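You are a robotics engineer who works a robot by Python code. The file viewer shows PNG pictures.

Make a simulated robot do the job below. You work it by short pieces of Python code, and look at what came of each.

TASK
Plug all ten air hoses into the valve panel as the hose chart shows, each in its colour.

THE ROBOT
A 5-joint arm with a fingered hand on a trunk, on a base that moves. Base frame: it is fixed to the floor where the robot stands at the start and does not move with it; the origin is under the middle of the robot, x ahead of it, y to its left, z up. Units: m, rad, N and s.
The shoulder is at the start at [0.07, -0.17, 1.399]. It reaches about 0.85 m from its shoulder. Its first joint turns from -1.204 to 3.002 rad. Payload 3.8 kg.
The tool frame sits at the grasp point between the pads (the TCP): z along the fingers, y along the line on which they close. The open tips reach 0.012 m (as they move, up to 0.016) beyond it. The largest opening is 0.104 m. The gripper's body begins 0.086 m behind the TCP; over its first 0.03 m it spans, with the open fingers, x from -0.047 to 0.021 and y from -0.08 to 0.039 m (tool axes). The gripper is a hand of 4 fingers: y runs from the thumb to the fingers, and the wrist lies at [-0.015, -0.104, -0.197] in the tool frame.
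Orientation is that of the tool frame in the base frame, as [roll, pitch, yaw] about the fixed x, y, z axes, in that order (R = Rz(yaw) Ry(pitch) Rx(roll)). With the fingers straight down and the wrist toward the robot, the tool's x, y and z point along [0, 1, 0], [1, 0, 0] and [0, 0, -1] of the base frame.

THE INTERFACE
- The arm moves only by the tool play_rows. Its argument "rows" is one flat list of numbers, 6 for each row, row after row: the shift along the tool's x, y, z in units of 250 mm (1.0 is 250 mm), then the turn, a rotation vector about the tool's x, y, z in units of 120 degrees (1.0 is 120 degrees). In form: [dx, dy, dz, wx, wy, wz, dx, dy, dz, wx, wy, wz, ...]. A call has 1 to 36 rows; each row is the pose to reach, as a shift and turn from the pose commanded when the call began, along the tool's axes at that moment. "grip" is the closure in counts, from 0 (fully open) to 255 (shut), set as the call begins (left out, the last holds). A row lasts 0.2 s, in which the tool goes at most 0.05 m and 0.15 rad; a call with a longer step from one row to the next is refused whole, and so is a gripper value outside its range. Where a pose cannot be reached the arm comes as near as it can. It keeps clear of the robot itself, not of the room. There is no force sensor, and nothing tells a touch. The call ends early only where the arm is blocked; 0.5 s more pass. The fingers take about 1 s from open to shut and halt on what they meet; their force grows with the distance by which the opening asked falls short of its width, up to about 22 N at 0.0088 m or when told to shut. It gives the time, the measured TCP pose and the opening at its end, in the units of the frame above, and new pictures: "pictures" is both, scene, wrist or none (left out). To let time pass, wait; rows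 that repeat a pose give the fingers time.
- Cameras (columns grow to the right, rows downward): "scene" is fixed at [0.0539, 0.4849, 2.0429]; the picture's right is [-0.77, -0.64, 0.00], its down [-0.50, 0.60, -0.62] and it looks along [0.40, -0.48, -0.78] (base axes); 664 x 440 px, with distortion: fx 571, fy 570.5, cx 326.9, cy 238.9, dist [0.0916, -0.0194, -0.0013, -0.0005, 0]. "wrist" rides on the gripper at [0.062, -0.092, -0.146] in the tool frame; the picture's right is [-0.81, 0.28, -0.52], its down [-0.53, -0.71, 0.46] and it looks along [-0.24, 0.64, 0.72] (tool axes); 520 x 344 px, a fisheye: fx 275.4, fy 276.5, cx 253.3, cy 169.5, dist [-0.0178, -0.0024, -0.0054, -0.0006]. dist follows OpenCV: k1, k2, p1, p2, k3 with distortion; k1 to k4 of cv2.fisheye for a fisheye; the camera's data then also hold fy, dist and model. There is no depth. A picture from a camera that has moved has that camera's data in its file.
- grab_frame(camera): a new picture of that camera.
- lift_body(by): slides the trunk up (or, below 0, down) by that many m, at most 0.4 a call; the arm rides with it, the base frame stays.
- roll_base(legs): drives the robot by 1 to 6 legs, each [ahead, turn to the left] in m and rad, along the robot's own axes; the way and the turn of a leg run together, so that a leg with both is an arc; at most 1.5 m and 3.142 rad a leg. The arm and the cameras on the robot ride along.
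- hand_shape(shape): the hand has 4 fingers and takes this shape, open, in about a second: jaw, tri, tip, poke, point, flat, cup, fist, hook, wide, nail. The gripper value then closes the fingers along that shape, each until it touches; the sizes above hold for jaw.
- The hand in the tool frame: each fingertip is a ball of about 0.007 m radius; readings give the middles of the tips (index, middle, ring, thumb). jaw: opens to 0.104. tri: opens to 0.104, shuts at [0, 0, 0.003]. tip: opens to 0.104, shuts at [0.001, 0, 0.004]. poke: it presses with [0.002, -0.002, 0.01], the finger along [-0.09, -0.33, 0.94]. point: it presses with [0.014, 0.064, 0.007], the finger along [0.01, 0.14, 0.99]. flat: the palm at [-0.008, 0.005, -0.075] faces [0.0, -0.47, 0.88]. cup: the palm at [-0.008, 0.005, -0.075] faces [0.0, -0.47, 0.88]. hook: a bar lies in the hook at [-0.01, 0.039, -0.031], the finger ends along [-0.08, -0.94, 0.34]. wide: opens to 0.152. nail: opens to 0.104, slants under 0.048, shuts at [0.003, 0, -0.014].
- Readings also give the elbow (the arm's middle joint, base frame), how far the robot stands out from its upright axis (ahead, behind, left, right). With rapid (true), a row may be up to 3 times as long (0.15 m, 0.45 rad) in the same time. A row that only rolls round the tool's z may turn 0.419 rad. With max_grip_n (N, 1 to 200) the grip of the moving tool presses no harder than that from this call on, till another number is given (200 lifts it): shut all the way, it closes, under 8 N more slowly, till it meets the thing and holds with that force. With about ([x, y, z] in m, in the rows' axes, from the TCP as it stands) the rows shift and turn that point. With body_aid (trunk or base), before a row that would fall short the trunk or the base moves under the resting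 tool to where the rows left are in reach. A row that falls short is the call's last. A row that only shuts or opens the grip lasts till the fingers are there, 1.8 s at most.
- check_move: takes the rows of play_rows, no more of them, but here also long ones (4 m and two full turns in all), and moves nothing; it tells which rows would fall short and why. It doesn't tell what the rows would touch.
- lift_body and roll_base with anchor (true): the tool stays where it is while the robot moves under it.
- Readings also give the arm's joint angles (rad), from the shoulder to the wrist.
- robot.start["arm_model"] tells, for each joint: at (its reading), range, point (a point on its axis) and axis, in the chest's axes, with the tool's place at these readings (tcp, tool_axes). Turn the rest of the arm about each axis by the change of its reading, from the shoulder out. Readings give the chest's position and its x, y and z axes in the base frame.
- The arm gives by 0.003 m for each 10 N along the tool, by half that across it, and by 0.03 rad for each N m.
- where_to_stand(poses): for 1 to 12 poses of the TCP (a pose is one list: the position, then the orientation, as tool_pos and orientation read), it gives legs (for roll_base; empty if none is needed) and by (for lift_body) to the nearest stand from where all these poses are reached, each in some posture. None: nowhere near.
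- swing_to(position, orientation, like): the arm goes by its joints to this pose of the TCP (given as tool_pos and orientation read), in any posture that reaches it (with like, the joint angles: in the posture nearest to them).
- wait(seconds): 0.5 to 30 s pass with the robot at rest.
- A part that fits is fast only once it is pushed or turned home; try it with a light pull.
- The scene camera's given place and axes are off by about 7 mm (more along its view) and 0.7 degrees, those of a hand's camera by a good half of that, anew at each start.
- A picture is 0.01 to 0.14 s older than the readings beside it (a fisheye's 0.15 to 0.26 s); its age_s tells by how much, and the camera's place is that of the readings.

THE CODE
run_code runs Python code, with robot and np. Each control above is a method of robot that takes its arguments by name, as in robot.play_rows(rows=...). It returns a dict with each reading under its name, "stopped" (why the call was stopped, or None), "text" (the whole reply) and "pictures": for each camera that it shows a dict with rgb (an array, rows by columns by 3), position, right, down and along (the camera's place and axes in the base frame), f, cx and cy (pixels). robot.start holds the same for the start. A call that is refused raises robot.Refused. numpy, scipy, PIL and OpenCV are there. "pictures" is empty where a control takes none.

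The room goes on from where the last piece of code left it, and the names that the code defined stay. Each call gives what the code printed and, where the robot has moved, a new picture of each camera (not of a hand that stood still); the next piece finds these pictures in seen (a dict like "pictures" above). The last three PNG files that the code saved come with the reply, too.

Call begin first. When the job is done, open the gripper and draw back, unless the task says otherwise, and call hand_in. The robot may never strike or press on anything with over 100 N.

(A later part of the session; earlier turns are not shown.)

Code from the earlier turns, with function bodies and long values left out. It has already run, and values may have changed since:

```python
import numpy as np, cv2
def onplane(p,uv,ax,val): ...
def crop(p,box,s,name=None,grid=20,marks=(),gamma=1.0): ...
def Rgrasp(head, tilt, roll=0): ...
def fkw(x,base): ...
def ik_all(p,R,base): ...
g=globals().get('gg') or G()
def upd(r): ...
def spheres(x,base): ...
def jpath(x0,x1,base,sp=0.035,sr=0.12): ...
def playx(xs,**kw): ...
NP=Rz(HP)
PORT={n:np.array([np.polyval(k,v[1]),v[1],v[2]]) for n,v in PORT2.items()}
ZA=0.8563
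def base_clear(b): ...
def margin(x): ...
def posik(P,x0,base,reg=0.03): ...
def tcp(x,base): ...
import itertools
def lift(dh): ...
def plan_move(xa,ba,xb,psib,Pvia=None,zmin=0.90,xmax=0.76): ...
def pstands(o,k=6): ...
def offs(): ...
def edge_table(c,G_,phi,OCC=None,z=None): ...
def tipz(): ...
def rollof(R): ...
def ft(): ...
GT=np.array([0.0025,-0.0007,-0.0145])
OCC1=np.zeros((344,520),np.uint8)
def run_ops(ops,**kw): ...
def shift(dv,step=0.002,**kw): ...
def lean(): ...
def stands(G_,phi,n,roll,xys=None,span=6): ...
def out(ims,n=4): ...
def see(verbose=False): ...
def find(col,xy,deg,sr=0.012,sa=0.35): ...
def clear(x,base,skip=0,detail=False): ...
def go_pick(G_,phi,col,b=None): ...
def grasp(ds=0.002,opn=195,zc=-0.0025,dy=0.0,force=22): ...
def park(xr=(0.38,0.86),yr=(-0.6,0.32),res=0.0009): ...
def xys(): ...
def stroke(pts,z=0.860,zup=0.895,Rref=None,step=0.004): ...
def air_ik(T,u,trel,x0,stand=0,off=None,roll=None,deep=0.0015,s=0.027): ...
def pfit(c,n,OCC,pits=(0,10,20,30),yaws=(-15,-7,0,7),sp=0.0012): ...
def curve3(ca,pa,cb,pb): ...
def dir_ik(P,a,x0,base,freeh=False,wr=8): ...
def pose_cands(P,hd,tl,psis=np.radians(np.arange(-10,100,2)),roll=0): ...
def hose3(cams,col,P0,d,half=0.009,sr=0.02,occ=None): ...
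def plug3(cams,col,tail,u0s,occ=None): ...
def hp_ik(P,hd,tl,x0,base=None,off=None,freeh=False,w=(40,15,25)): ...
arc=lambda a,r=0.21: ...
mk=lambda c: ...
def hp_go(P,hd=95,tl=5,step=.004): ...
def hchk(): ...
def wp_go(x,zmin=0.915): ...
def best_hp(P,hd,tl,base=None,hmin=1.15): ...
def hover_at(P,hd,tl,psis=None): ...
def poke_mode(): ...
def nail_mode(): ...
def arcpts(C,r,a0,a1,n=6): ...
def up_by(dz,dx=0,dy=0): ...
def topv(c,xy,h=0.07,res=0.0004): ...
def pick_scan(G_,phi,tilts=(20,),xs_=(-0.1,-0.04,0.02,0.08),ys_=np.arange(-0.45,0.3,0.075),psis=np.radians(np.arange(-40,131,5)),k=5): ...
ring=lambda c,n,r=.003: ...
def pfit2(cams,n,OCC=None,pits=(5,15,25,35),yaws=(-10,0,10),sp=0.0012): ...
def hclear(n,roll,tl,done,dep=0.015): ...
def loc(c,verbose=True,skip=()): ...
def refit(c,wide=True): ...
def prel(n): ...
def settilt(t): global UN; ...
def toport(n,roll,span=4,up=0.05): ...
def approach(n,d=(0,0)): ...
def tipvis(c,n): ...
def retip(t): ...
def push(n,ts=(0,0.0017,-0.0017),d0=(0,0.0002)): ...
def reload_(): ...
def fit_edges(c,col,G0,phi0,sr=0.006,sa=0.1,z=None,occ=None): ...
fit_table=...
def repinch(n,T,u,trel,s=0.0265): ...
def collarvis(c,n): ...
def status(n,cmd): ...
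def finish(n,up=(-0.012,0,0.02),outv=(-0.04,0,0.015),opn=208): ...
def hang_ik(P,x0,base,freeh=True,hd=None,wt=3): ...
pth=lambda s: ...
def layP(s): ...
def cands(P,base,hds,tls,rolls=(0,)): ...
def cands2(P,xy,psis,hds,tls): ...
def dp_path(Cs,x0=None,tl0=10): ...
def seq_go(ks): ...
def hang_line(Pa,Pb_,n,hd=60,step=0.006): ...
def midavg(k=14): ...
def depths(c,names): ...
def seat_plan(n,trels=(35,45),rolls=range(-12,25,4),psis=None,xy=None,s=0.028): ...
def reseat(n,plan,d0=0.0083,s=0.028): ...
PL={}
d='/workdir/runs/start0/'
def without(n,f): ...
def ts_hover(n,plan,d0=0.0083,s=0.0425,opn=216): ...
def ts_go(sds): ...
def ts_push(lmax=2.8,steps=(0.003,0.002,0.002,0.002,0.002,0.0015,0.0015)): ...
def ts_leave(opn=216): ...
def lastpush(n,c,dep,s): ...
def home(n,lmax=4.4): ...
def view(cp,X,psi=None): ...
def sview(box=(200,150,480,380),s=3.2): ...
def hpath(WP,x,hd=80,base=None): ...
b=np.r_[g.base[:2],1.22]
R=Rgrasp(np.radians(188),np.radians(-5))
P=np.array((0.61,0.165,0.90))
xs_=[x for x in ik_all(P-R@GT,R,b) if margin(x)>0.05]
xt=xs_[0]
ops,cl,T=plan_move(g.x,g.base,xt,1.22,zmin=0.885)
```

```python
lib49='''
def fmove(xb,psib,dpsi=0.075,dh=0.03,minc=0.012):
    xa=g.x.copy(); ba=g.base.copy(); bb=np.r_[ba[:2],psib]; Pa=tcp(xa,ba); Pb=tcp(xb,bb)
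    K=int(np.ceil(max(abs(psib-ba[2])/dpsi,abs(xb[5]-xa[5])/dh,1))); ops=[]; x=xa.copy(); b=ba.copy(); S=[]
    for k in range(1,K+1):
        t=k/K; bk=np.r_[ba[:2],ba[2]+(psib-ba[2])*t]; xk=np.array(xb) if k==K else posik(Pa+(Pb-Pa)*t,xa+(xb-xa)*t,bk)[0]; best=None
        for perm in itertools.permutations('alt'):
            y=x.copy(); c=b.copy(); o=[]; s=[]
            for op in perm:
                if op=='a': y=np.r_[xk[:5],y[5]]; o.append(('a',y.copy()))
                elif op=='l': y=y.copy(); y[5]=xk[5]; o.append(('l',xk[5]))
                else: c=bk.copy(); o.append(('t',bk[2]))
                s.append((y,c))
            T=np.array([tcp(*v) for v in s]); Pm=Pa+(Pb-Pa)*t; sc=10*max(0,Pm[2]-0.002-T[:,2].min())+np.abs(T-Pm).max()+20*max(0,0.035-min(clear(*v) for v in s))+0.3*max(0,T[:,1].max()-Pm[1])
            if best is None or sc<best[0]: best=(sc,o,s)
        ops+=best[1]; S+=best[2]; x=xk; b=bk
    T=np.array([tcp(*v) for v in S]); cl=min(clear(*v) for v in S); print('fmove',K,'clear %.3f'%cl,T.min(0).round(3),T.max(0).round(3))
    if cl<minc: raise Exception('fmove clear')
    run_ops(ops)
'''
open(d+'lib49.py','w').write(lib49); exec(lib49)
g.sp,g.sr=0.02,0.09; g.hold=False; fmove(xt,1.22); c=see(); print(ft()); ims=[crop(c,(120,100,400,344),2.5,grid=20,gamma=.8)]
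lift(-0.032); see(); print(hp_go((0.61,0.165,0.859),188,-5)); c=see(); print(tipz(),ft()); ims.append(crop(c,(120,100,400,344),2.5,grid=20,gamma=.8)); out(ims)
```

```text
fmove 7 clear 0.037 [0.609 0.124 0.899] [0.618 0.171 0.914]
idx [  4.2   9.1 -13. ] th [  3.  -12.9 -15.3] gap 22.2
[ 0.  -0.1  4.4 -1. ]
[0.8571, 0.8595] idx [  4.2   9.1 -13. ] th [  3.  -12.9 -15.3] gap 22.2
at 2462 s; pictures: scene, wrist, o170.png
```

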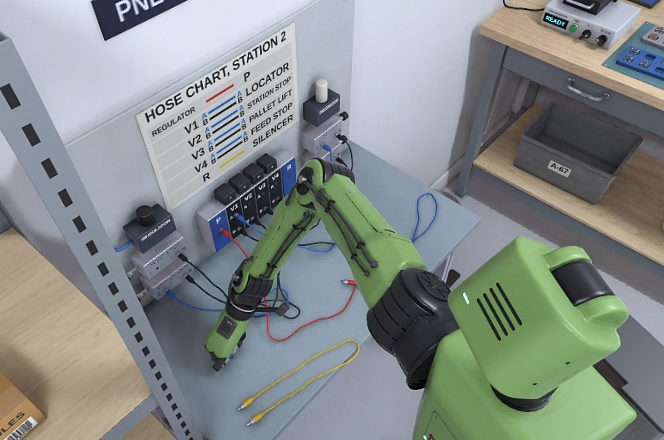

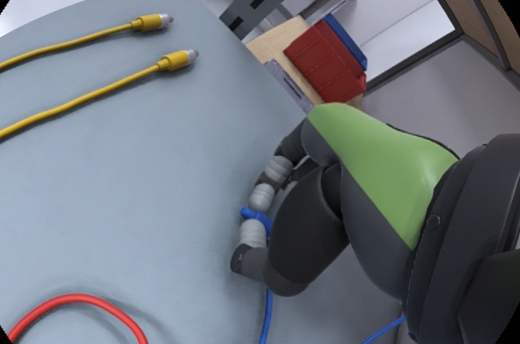

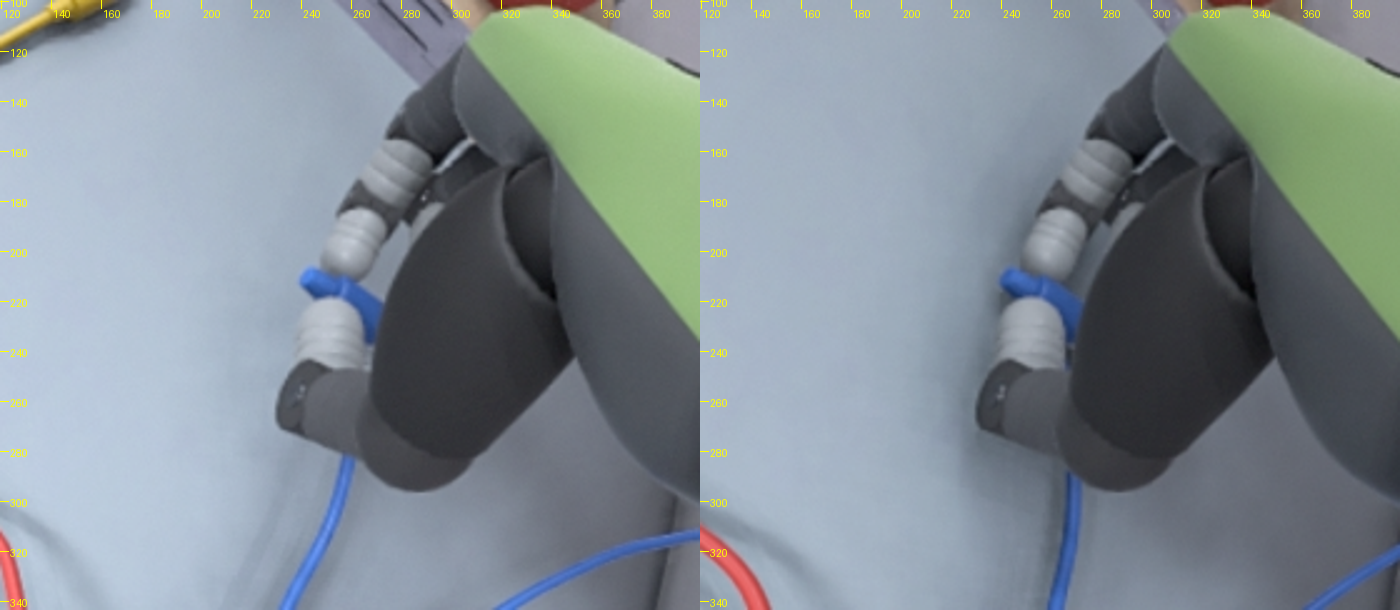

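```python
upd(robot.play_rows(rows=[0]*6*3,grip=195)); lift(0.02); lift(0.04); up_by(0,0.04,0.005); c=see()
out([crop(c,(120,100,400,344),2.5,grid=20,gamma=.8),topv(c,(0.61,0.13),h=0.09,res=0.0003)])
```

```text
at 2467 s; pictures: scene, wrist, o171.png
```

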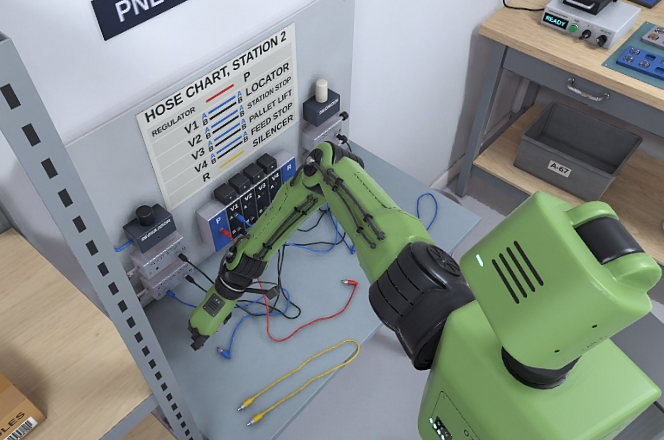

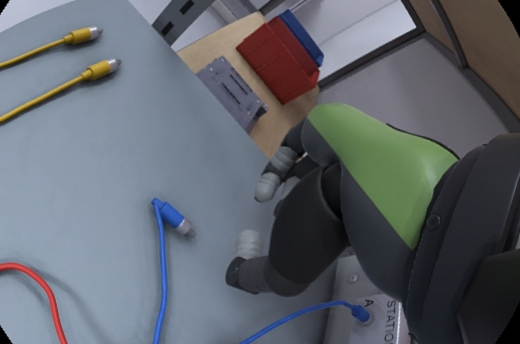

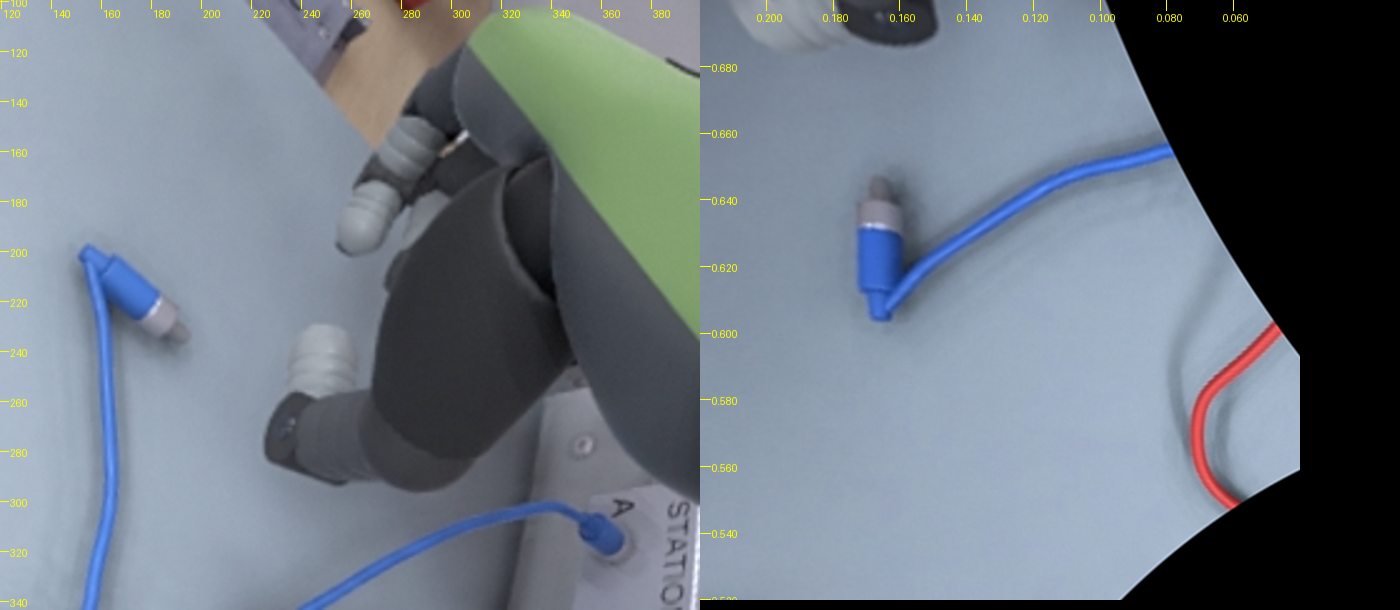

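```python
poke_mode(); C=np.array([0.604,0.165])
pts=[(0.639,0.1495)]+arcpts(C,0.031,-10,62,7)
stroke(pts,z=0.859); up_by(0.03,0.035,0.0); nail_mode(); c=see(); out([topv(c,(0.61,0.15),h=0.08,res=0.0003)])
```

```text
stroke clear 0.065 lean 16..22
at 2484 s; pictures: scene, wrist, o172.png
```

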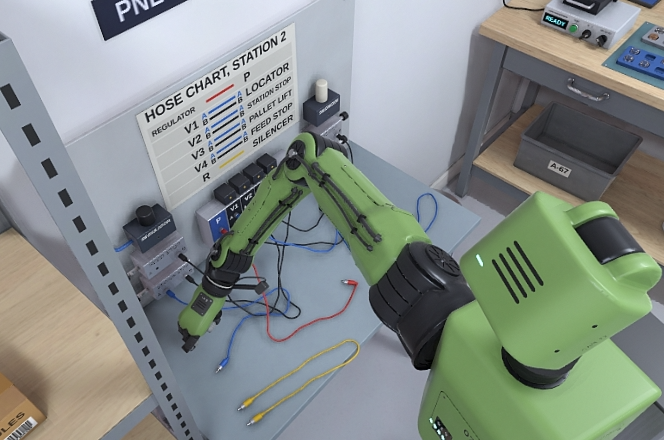

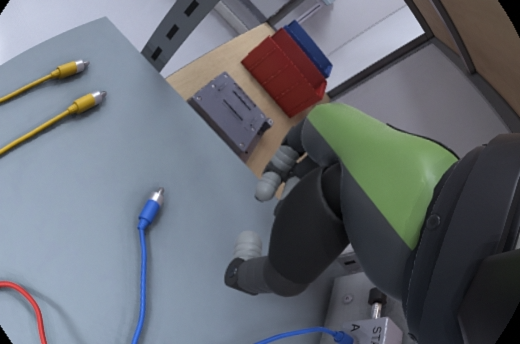

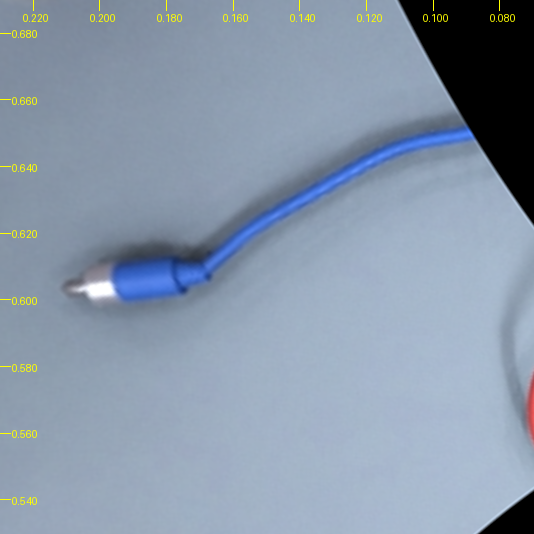

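```python
G1,p1=fit_table(c,'blue',(0.606,0.186),np.radians(97),sr=0.004,occ=OCC1); pkL=(*edge_table(c,G1,p1,OCC1),'blue'); print(pkL)
for m in ('STAA','STAB','FEEDB'):
    PL[m]=seat_plan(m,trels=(25,35,45),rolls=range(-24,25,4),s=0.0425); print(m,[(round(float(a[0]),2),round(float(a[1]),2),a[3],a[4],float(a[5])) for a in PL[m][:3]])
park(xr=(0.45,0.82),yr=(-0.25,0.28),res=0.0005)
```

```text
(array([0.6063, 0.1844, 0.8563]), np.float64(1.7532879379647723), 'blue')
STAA [(0.72, 1.12, 35, 8, 0.0139), (0.72, 1.19, 35, 4, 0.0142), (0.74, 1.19, 25, 0, 0.0206)]
STAB [(0.76, 1.05, 35, 8, 0.0149), (0.79, 0.98, 35, 12, 0.0183), (0.79, 1.05, 35, 12, 0.0159)]
FEEDB [(0.7, 1.19, 35, -4, 0.0278), (0.72, 1.12, 35, 0, 0.0275), (0.72, 1.19, 25, -8, 0.0262)]
at 2490 s; pictures: scene, wrist, o173.png
```

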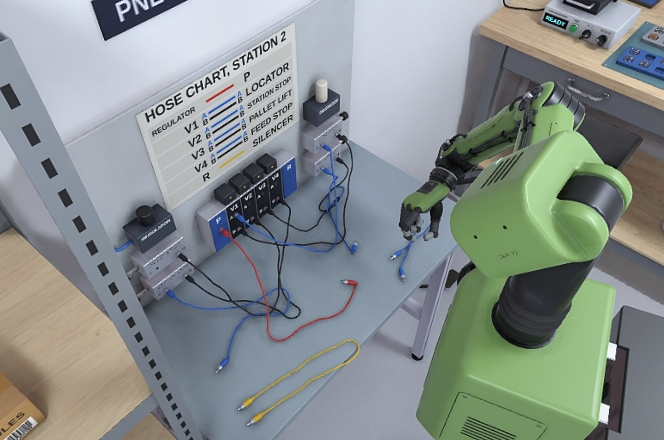

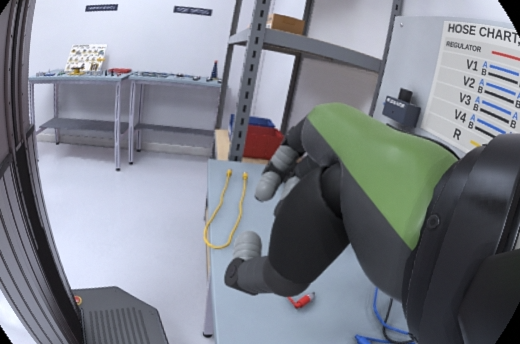

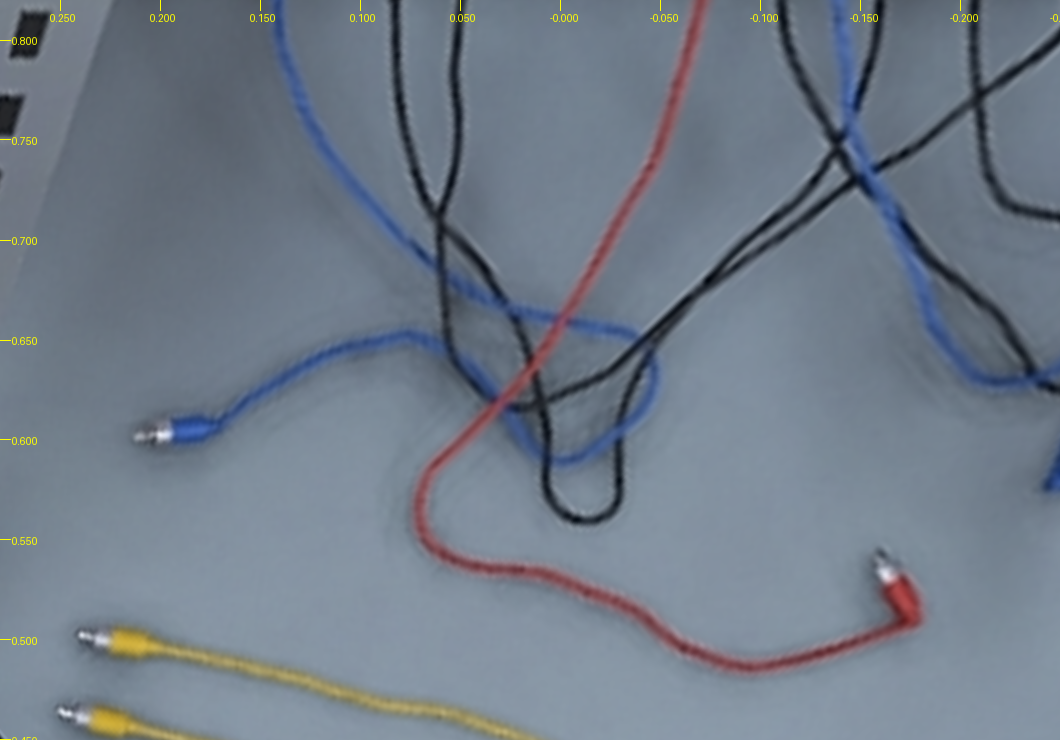

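```python
ims=ts_hover('FEEDB',PL['FEEDB'][1]); ims+=ts_go((0.026,0.012)); out(ims)
```

```text
move altaltaltlatltatal clear 0.037 box [ 0.41 -0.25  0.99] [0.75 0.14 1.06]
loc 2 [-1.1  0.3 -0.4] {'FEEDB': np.float64(8.5)}
loc 2 [-0.6  0.3 -0.2] loc 2 [-0.8  0.4 -0.2] pinch pt [-4.5 -1.2 -3.9] mid [  2.9  -0.4 -14.2] clear 0.033 {'FEEDB': np.float64(8.5)}
at 2517 s; pictures: scene, wrist, o174.png
```

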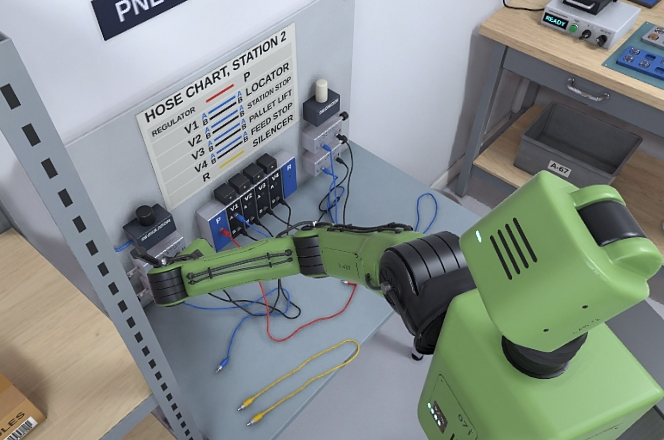

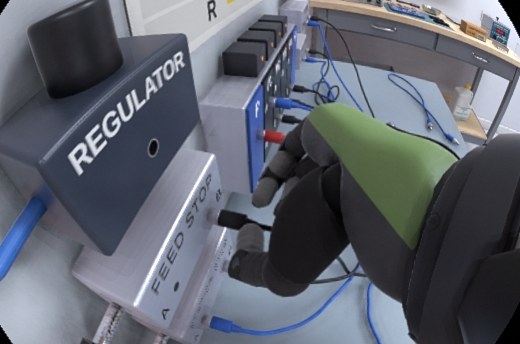

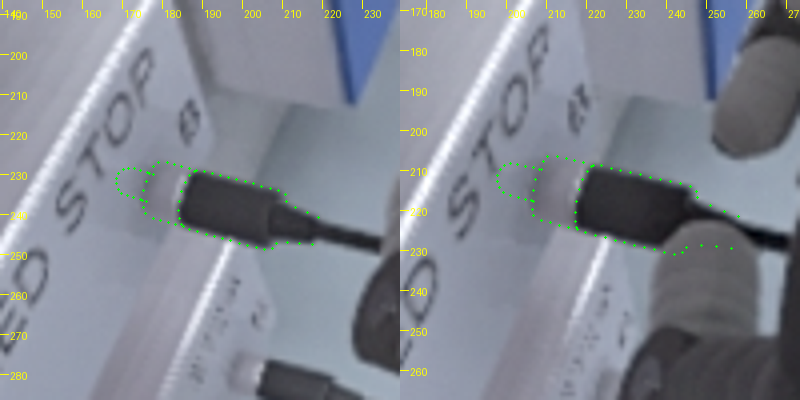

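```python
ims=ts_go((0.0,)); ims+=ts_push(lmax=2.6); ims+=ts_leave(); out(ims)
```

```text
loc 2 [-0.8  0.5 -0.2] pinch pt [  2.3  -1.3 -14.4] mid [  2.9  -0.4 -14.2] clear 0.033 {'FEEDB': np.float64(8.5)}
idx [  4.7   5.1 -12.3] th [  1.5  -9.3 -16.1] gap 15.2 {'FEEDB': np.float64(9.6)} lean 0.6
cmd 3.0 hand [6.8 0.3 0.6] depth 9.5 lean 1.8 gap 13.6
cmd 5.0 hand [7.2 0.3 0.7] depth 9.4 lean 2.1 gap 14.3
cmd 7.0 hand [7.6 0.1 0.9] depth 9.4 lean 2.7 gap 14.3
loc 2 [-0.   0.  -0.1] loc 2 [-0.3 -0.3 -0.3] pinch pt [-15.5  -0.1  11.4] mid [  3.4  -0.5 -14.2] clear 0.033 {'FEEDB': np.float64(9.3)}
loc 2 [-1.  -0.6  0.6] {'PALB': np.float64(8.9), 'PALA': np.float64(8.6), 'LOCB': np.float64(9.1), 'LOCA': np.float64(8.9), 'P': np.float64(8.9), 'V2B': np.float64(8.8), 'V3B': np.float64(9.1), 'V1A': np.float64(9.1), 'V1B': np.float64(4.1), 'V4B': np.float64(9.2), 'STAA': np.float64(9.1), 'STAB': np.float64(8.7), 'FEEDB': np.float64(9.4)}
at 2534 s; pictures: scene, wrist, o175.png
```

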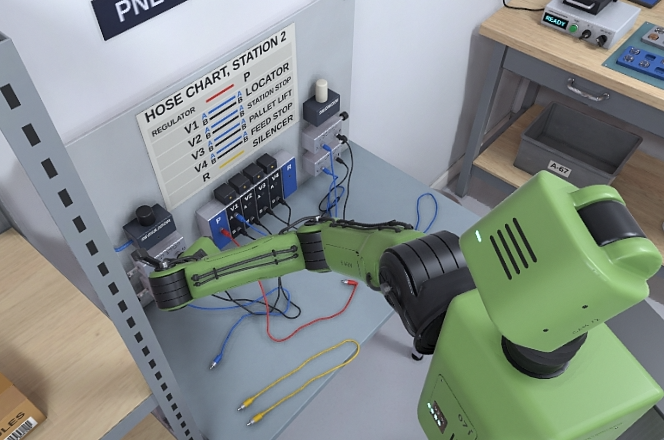

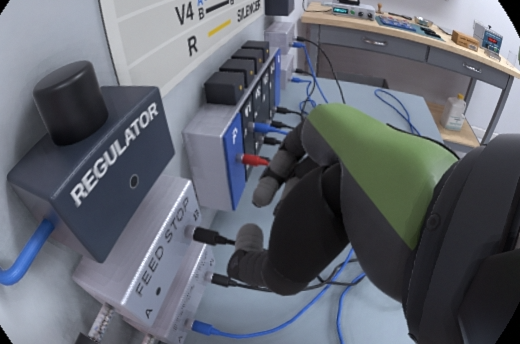

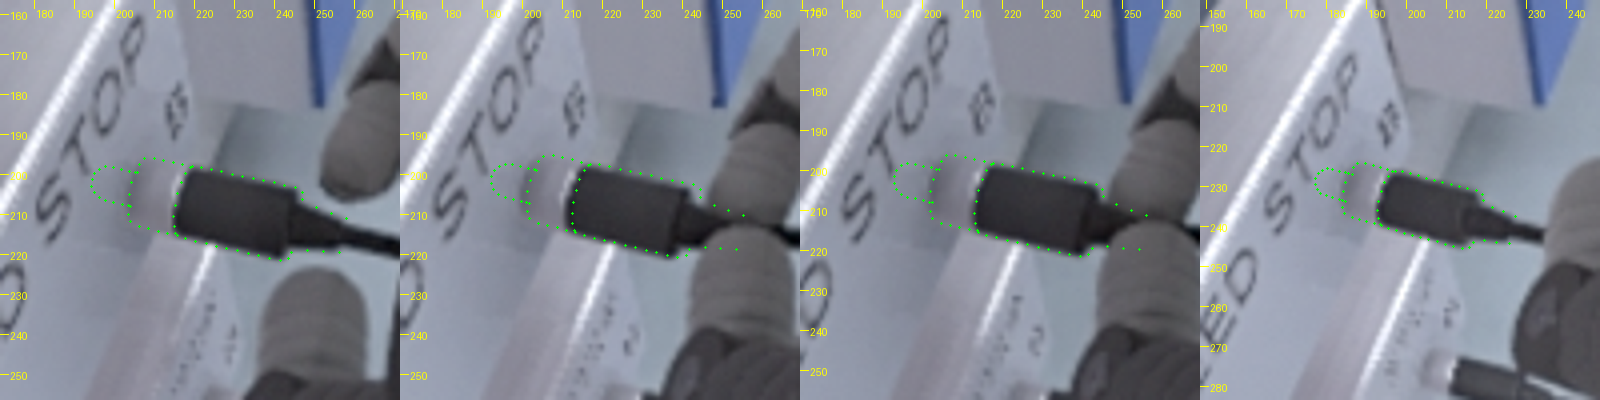

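```python
up_by(0.01,-0.015,0.035)
ims=ts_hover('STAA',PL['STAA'][0],d0=0.0088); print(depths(g.c,['STAB','FEEDB'])); ims+=ts_go((0.026,0.012)); print(depths(g.c,['STAB','FEEDB'])); out(ims)
```

```text
move lta clear 0.030 box [0.74 0.14 0.97] [0.75 0.16 0.98]
loc 1 [-0.2  0.3 -0.4] {'STAA': np.float64(8.8)}
{'STAB': np.float64(8.7), 'FEEDB': np.float64(9.4)}
loc 1 [ 0.1  0.4 -0.3] loc 1 [ 0.1  0.3 -0.2] pinch pt [-3.8 -0.8 -4.2] mid [  3.4  -0.5 -14.2] clear 0.016 {'STAA': np.float64(9.0)}
{'STAB': np.float64(8.7), 'FEEDB': np.float64(9.0)}
at 2542 s; pictures: scene, wrist, o176.png
```

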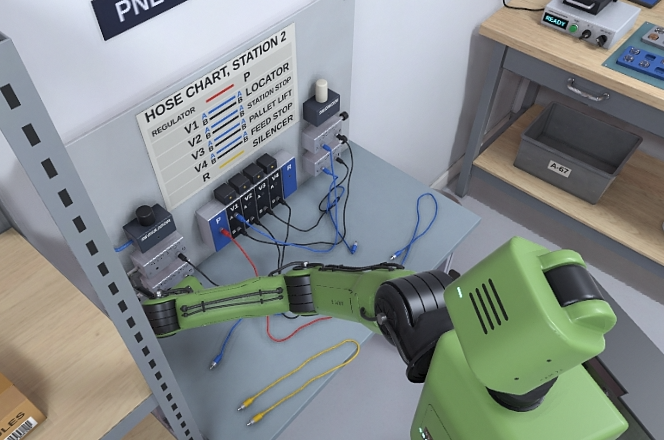

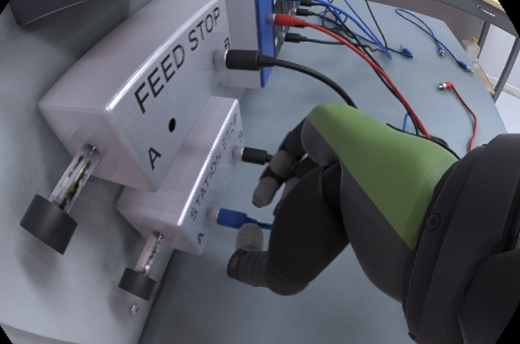

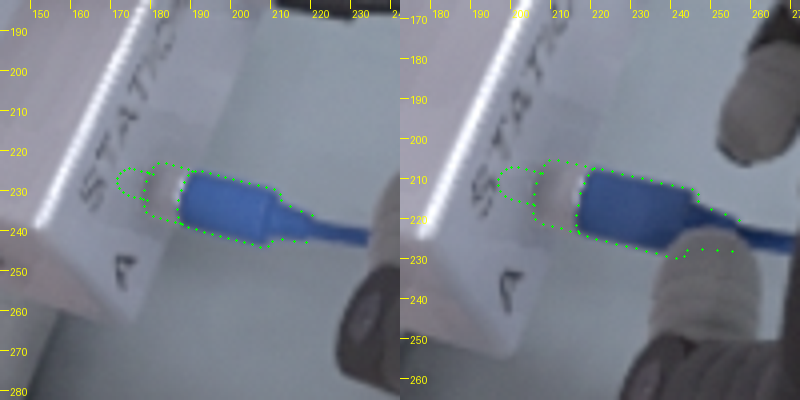

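```python
ims=ts_go((0.0,)); ims+=ts_push(lmax=2.3); ims+=ts_leave(); out(ims)
```

```text
loc 1 [-0.2  0.1 -0.3] pinch pt [  1.8  -0.8 -14.1] mid [  3.4  -0.5 -14.2] clear 0.012 {'STAA': np.float64(9.0)}
idx [  3.4   5.9 -13.4] th [  3.3  -9.5 -16.2] gap 15.7 {'STAA': np.float64(9.4)} lean 0.3
cmd 3.0 hand [ 8.3 -0.4 -0.2] depth 9.7 lean 0.9 gap 15.7
cmd 5.0 hand [7.8 0.2 0.5] depth 9.4 lean 1.6 gap 15.3
cmd 7.0 hand [ 8.1 -0.2  0.1] depth 9.4 lean 2.5 gap 15.6
loc 1 [-0.4  0.  -0.3] loc 1 [-0.6  0.3 -0.7] pinch pt [-14.6  -0.6  11.1] mid [  3.2  -0.3 -13.7] clear 0.012 {'STAA': np.float64(9.1)}
loc 1 [-0.6 -0.2 -0.2] {'P': np.float64(8.5), 'V2B': np.float64(9.3), 'V3B': np.float64(9.1), 'V1A': np.float64(9.2), 'V1B': np.float64(8.6), 'V4B': np.float64(8.6), 'STAB': np.float64(8.8), 'FEEDB': np.float64(9.6), 'STAA': np.float64(9.3)}
at 2558 s; pictures: scene, wrist, o177.png
```

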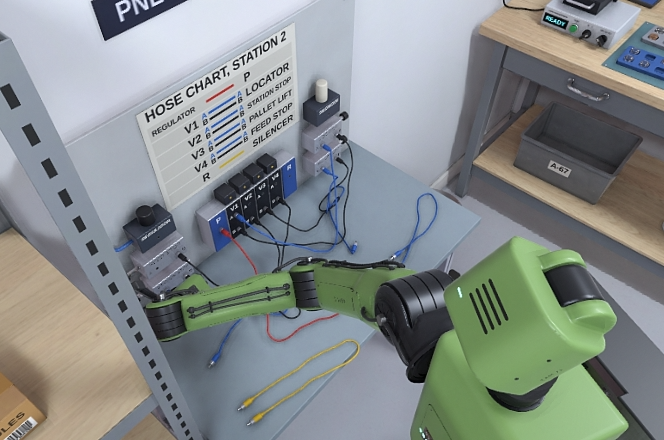

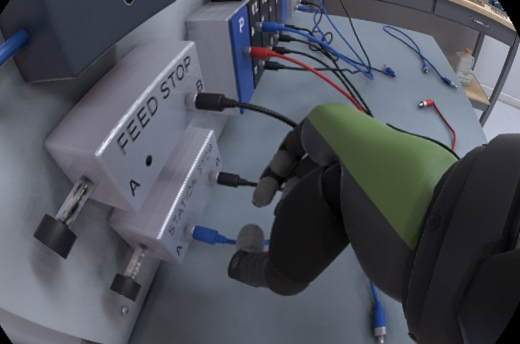

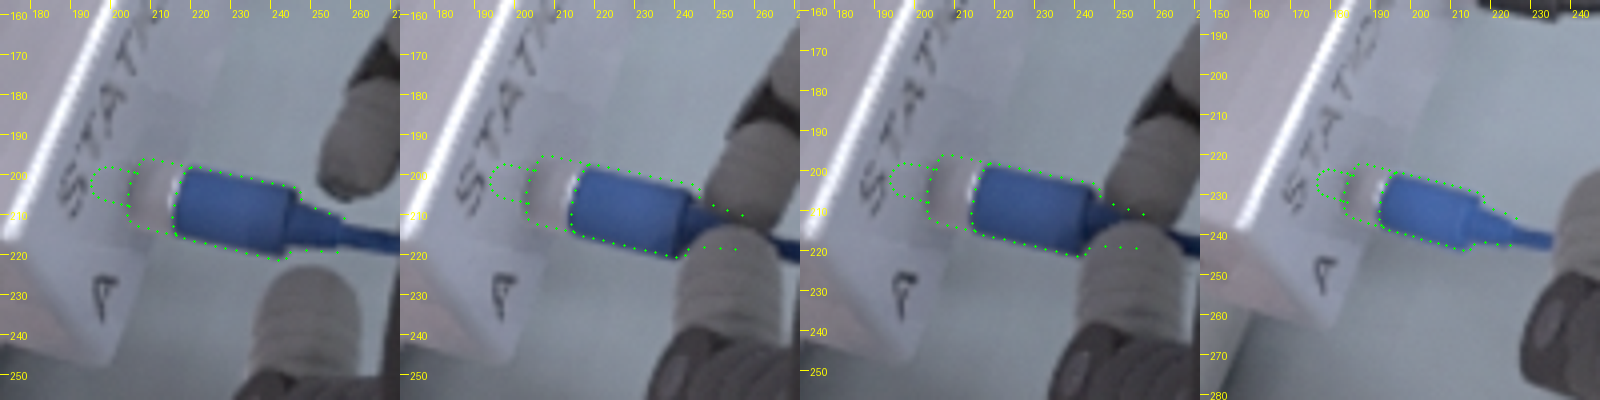

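```python
n='STAB'; T=PORT[n]+NP[:,0]*0.0086; u=NP[:,0]
print([(round(float(a[0]),2),round(float(a[1]),2),a[3],a[4],float(a[5]),a[2].round(2)) for a in PL[n][:8]],g.x.round(2),g.base)
for trel in (25,35,45):
    x,e=air_ik(T,u,trel,g.x,stand=0,off=offs(),deep=-0.0005,s=0.0425); print(trel,x.round(2),round(e,2),np.degrees(rollof(fkw(x,g.base)[1])).round(),without(n,lambda:clear(x,g.base,2)))
```

```text
[(0.76, 1.05, 35, 8, 0.0149, array([ 0.15,  0.75,  1.3 , -1.64,  2.71,  1.36])), (0.79, 0.98, 35, 12, 0.0183, array([ 0.2 ,  0.72,  1.37, -1.66,  2.66,  1.34])), (0.79, 1.05, 35, 12, 0.0159, array([ 0.15,  0.7 ,  1.18, -1.48,  2.75,  1.4 ])), (0.8, 1.12, 35, 0, 0.0135, array([ 0.09,  0.82,  1.32, -1.74,  2.7 ,  1.34])), (0.81, 0.91, 35, 16, 0.0196, array([ 0.27,  0.68,  1.43, -1.7 ,  2.61,  1.32])), (0.81, 0.98, 35, 16, 0.0165, array([ 0.2 ,  0.67,  1.24, -1.49,  2.71,  1.39])), (0.84, 0.84, 35, 20, 0.0192, array([ 0.35,  0.63,  1.49, -1.74,  2.55,  1.28])), (0.84, 0.91, 35, 20, 0.0193, array([ 0.24,  0.62,  1.28, -1.48,  2.67,  1.38]))] [ 0.15  0.8   1.51 -1.93  2.71  1.34] [0.0509 0.0773 1.114 ]
25 [ 0.2   0.8   1.21 -1.84  2.5   1.34] 0.0 -5.0 0.0054570955452275995
35 [ 0.08  0.82  1.34 -1.76  2.7   1.34] 0.0 -0.0 0.016305091439231638
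45 [-0.04  0.85  1.44 -1.65  2.95  1.34] 0.0 8.0 0.018852356646273015
at 2558 s; pictures: none, as the robot has not moved
```

```python
g.ts=(n,T,u,35,0.0425); g.pk=(None,None,'black')
x,e=air_ik(PORT['STAA']+NP[:,0]*0.009+[0,-0.012,0],u,35,g.x,stand=0.024,off=offs(),s=0.0425); playx(jpath(g.x,x,g.base,.006,.04)); see()
ims=ts_go((0.024,0.012)); out(ims+[crop(g.c,(120,60,420,344),1.6,grid=20,gamma=.7)])
```

```text
loc 1 [-0.2  0.3 -0.3] loc 1 [-0.4 -0.1 -0.2] pinch pt [-4.2 -0.9 -3.7] mid [  2.4  -0.5 -14.2] clear 0.010 {'STAB': np.float64(8.5)}
at 2564 s; pictures: scene, wrist, o178.png
```

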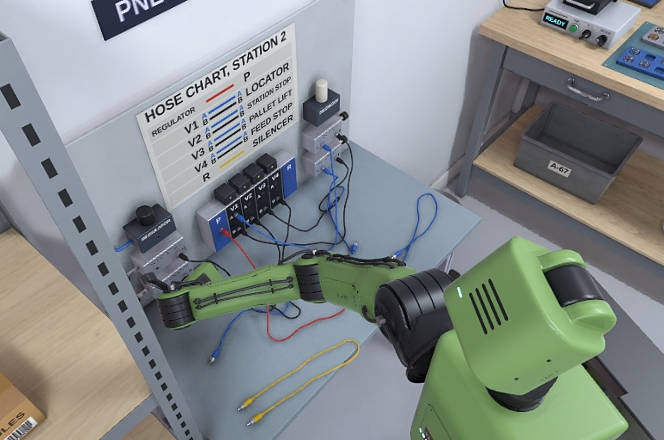

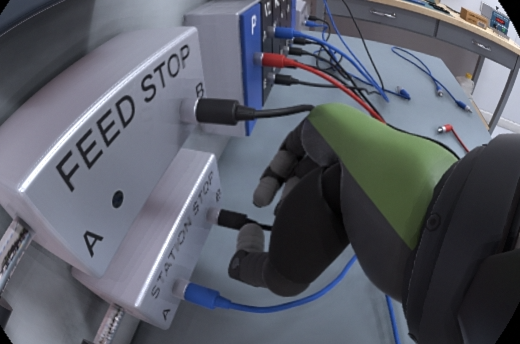

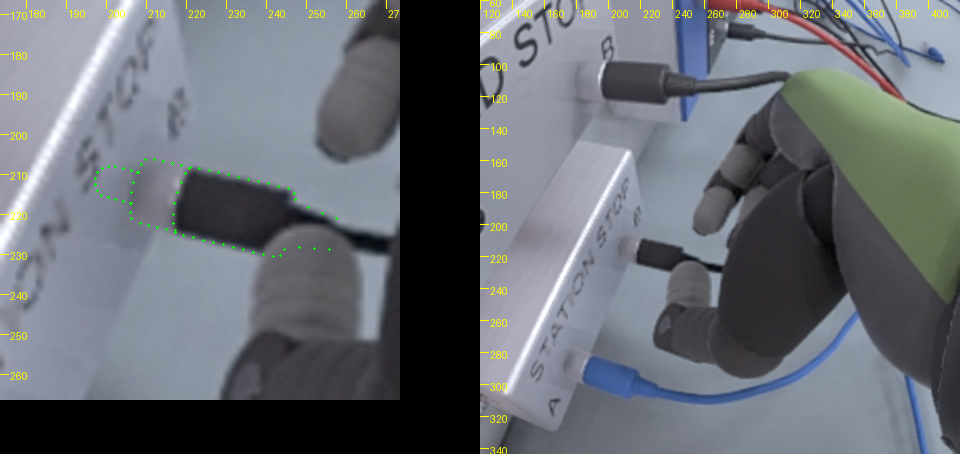

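```python
ims=ts_go((0.0,)); ims+=ts_push(lmax=2.3)
shift((-max(0.002,(lean()-g.l0)*0.0028+0.001),0,0)); upd(robot.play_rows(rows=[0]*6*2,grip=216)); see(); ims+=ts_go((0.012,0.026))
x,e=air_ik(PORT['STAA']+NP[:,0]*0.009,u,35,g.x,stand=0.035,off=offs(),s=0.0425); playx(jpath(g.x,x,g.base,.006,.04)); c=see(True); print(depths(c,['STAA','STAB','FEEDB'])); out(ims)
```

```text
loc 1 [-0.6  0.  -0.7] pinch pt [  1.6   0.1 -13.9] mid [  2.2  -0.1 -14.6] clear 0.013 {'STAB': np.float64(8.7)}
idx [  3.8   6.  -13.4] th [  2.9  -9.1 -15.8] gap 15.3 {'STAB': np.float64(9.0)} lean 0.4
cmd 3.0 hand [ 7.7 -0.2  0.2] depth 8.9 lean 1.4 gap 15.1
cmd 5.0 hand [ 8.1 -0.4 -0.3] depth 8.9 lean 2.1 gap 15.1
cmd 7.0 hand [ 8.1 -0.7  0. ] depth 8.8 lean 2.5 gap 15.1
loc 1 [-0.3 -0.1 -0.1] loc 1 [-0.4  0.1 -0.4] pinch pt [-11.9  -1.    7.1] mid [  2.2  -0.2 -14.4] clear 0.009 {'STAB': np.float64(9.4)}
loc 1 [-0.   0.1 -0.1] {'STAA': np.float64(9.2), 'STAB': np.float64(9.1), 'FEEDB': np.float64(8.6)}
at 2580 s; pictures: scene, wrist, o179.png
```

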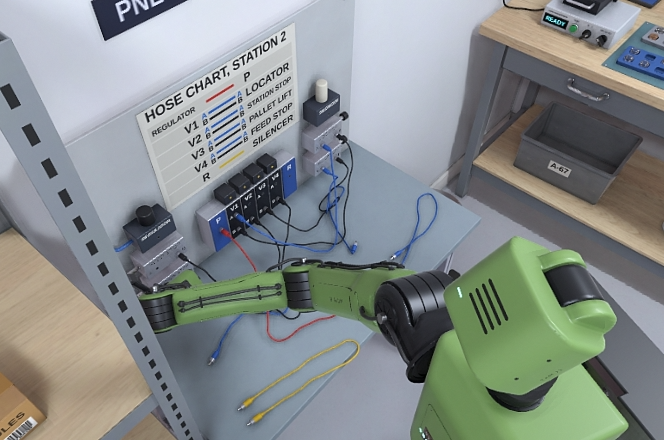

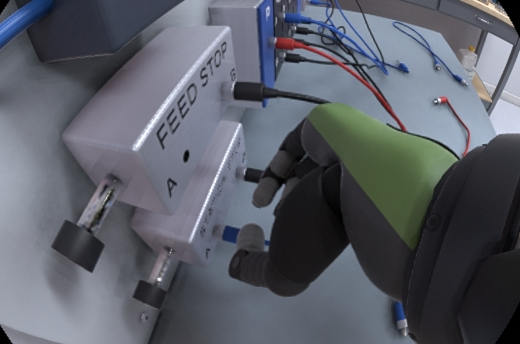

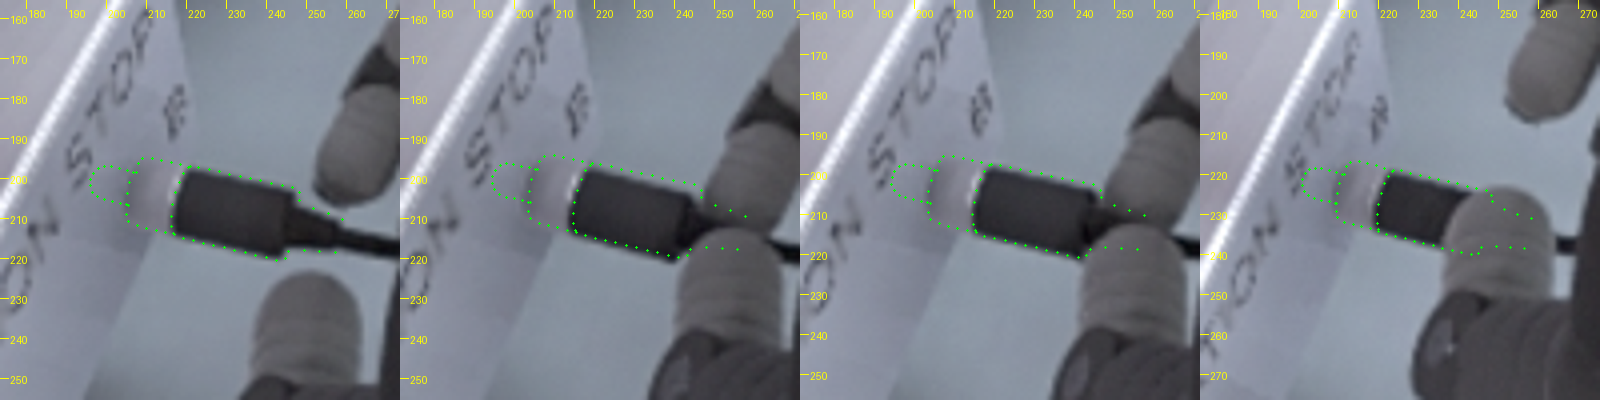

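```python
up_by(0.0,-0.03,0.025); c=see(True); ims=[crop(c,(120,20,460,344),1.8,grid=20,gamma=.7),sview((120,230,300,400),3.4)]; print(depths(c,['STAA','STAB','FEEDB']),g.p); out(ims)
```

```text
loc 1 [-0.5 -0.3 -0.1] {'STAA': np.float64(9.2), 'STAB': np.float64(9.2), 'FEEDB': np.float64(8.9)} [0.7538 0.1878 0.9477]
at 2582 s; pictures: scene, wrist, o180.png
```

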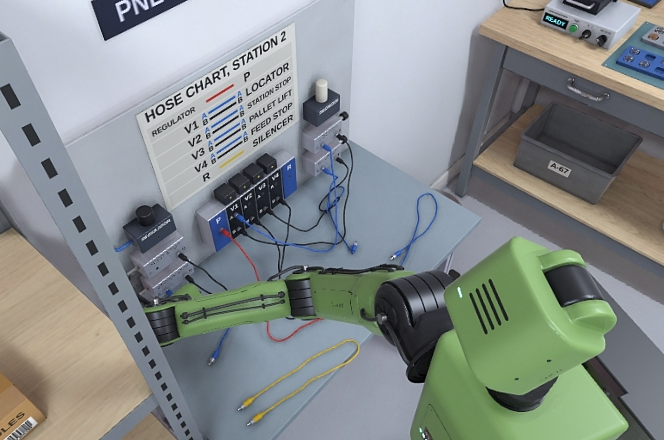

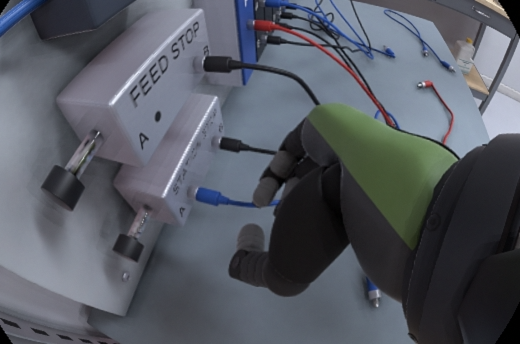

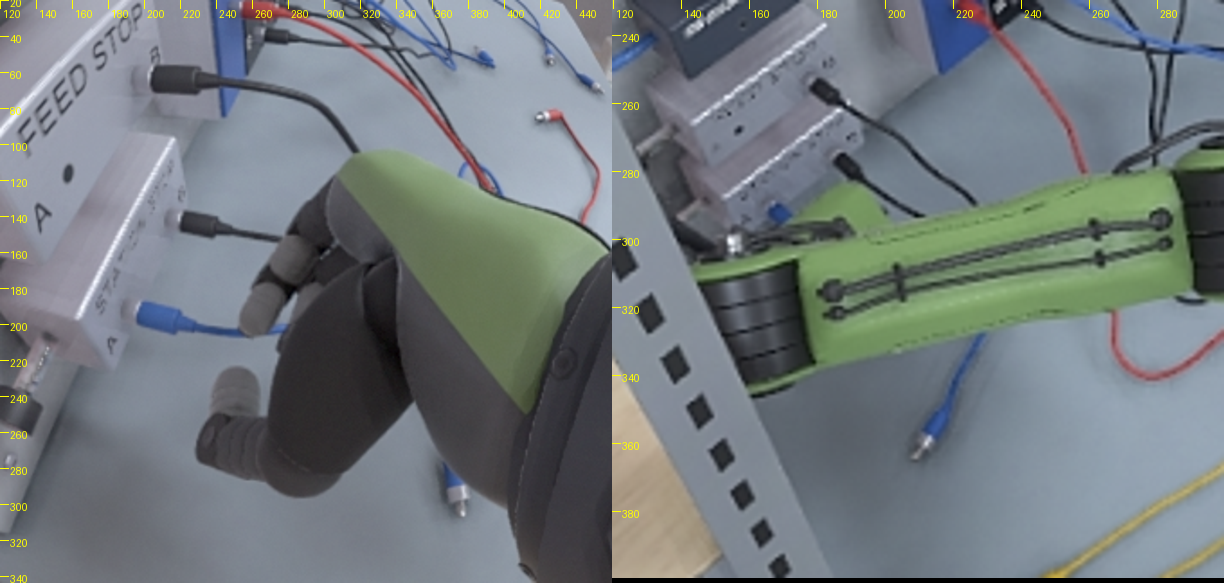

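```python
P=onplane(g.S,(214,357),2,ZA); print(P); pk=find('blue',P[:2],100)
up_by(0.07,-0.03,-0.01); settilt(21); g.rev=False
o=stands(*pk[:2],'V2A',11,xys(),span=3); pstands(o)
```

```text
[0.6316 0.1897 0.8563]
blue [0.6343 0.1846] 110
2.17 [ 0.09 -0.38  1.27] 1.27 [ 0.67  0.31  1.16 -1.16  0.94  1.21] [ 0.57  0.64  0.91 -1.78  2.58  1.42] 11
2.28 [ 0.09 -0.3   1.13] 1.13 [ 0.52  0.23  1.31 -1.14  0.88  1.25] [ 0.47  0.6   1.11 -1.82  2.53  1.42] 11
2.74 [ 0.09 -0.22  1.09] 1.0 [ 0.4   0.21  0.92 -0.62  0.86  1.42] [ 0.4   0.59  1.27 -1.87  2.46  1.41] 11
2.74 [ 0.05 -0.38  1.18] 1.31 [ 0.84  0.26  1.   -1.14  0.83  1.17] [ 0.69  0.72  0.7  -1.68  2.51  1.4 ] 11
2.81 [ 0.05 -0.3   1.09] 1.18 [ 0.66  0.2   0.75 -0.7   0.81  1.34] [ 0.57  0.65  0.81 -1.64  2.49  1.44] 11
2.96 [ 0.09 -0.45  1.4 ] 1.44 [ 0.87  0.4   0.96 -1.18  0.96  1.15] [ 0.72  0.71  0.57 -1.64  2.61  1.42] 11
at 2583 s; pictures: scene, wrist
```

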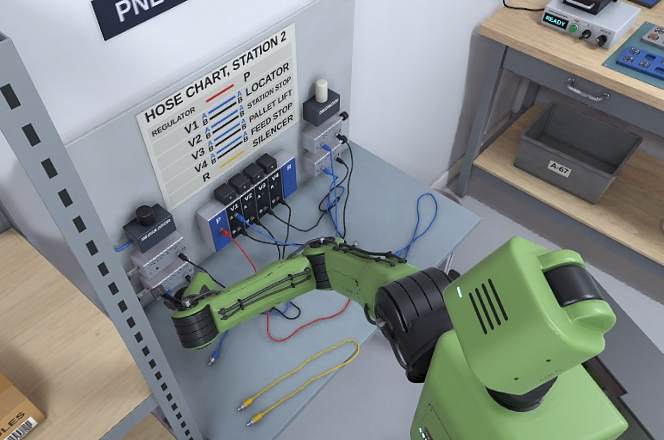

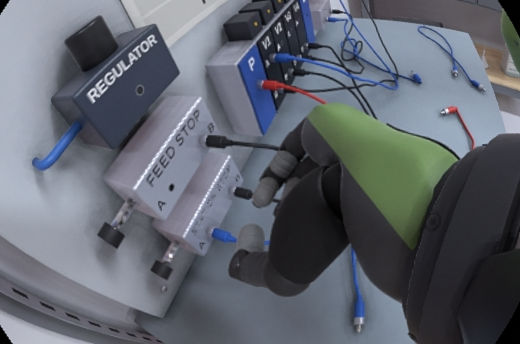

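```python
o=stands(*pk[:2],'V2A',11,[(0.09,-0.34),(0.08,-0.34),(0.09,-0.38),(0.09,-0.31)],span=3); pstands(o)
up_by(0.0,-0.06,0.0); c=see(); ims=[crop(c,(120,20,460,344),1.5,grid=20,gamma=.7)]
ims+=[go_pick(*pk,o[0][1])]; out(ims); print(g.base)
```

```text
2.27 [ 0.08 -0.34  1.18] 1.22 [ 0.64  0.26  1.21 -1.17  0.88  1.21] [ 0.55  0.63  0.9  -1.72  2.56  1.44] 11
2.38 [ 0.09 -0.34  1.22] 1.22 [ 0.57  0.29  1.19 -1.08  0.93  1.25] [ 0.52  0.61  0.9  -1.7   2.58  1.45] 11
2.5 [ 0.09 -0.31  1.18] 1.18 [ 0.52  0.26  1.22 -1.05  0.91  1.28] [ 0.47  0.59  0.94 -1.67  2.58  1.46] 11
2.74 [ 0.09 -0.38  1.27] 1.22 [ 0.69  0.31  1.18 -1.2   0.93  1.19] [ 0.61  0.61  1.01 -1.85  2.56  1.38] 14
legs [[0.0, 0.23], [-0.64, 0.0], [0.0, -0.47], [0.27, 0.0], [0.0, 0.31]]
move taltaltaltal clear 0.060 box [ 0.56 -0.28  0.98] [0.65 0.15 1.06]
plug [0.6351 0.1838 0.8563] 108.5 moved [ 0.8 -0.9  0. ]
[ 0.0789 -0.3346  1.15  ]
at 2609 s; pictures: scene, wrist, o181.png
```

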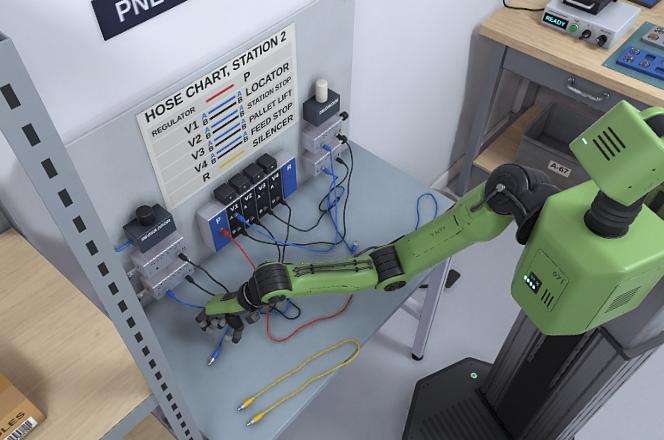

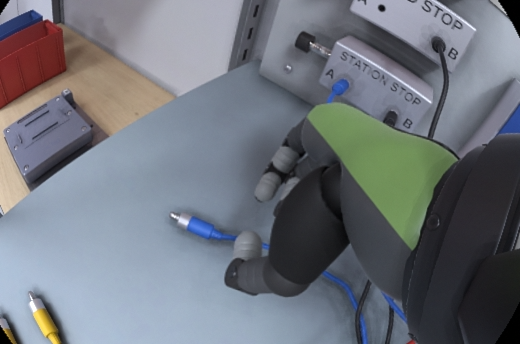

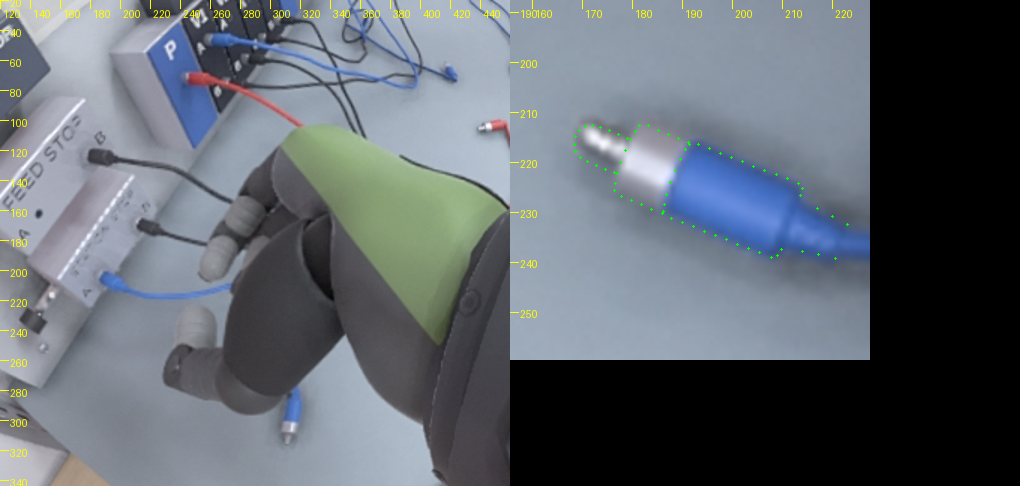

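```python
ims=grasp(ds=0.001,opn=200); out(ims)
```

```text
refit [-0.3  0.5  0. ] 0.4
down [-0.   0.  -0.  -0.   0.1 -0. ] [0.8573, 0.8588]
shut idx [  4.8   8.7 -14. ] th [  2.3 -12.6 -16. ] gap 21.5 G [  2.4  -2.5 -12.2] tilt 21.1 yaw -0.1 tip [26.7 -2.5 -2.9]
priors [  2.6  -3.4 -11.6] [  2.6  -4.  -11.6]
up idx [  4.1   8.5 -14.2] th [  3.3 -14.2 -14.5] gap 22.7 G [  2.6  -3.2 -13. ] tilt 23.2 yaw 0.7 tip [26.5 -2.9 -2.7]
at 2620 s; pictures: scene, wrist, o182.png
```

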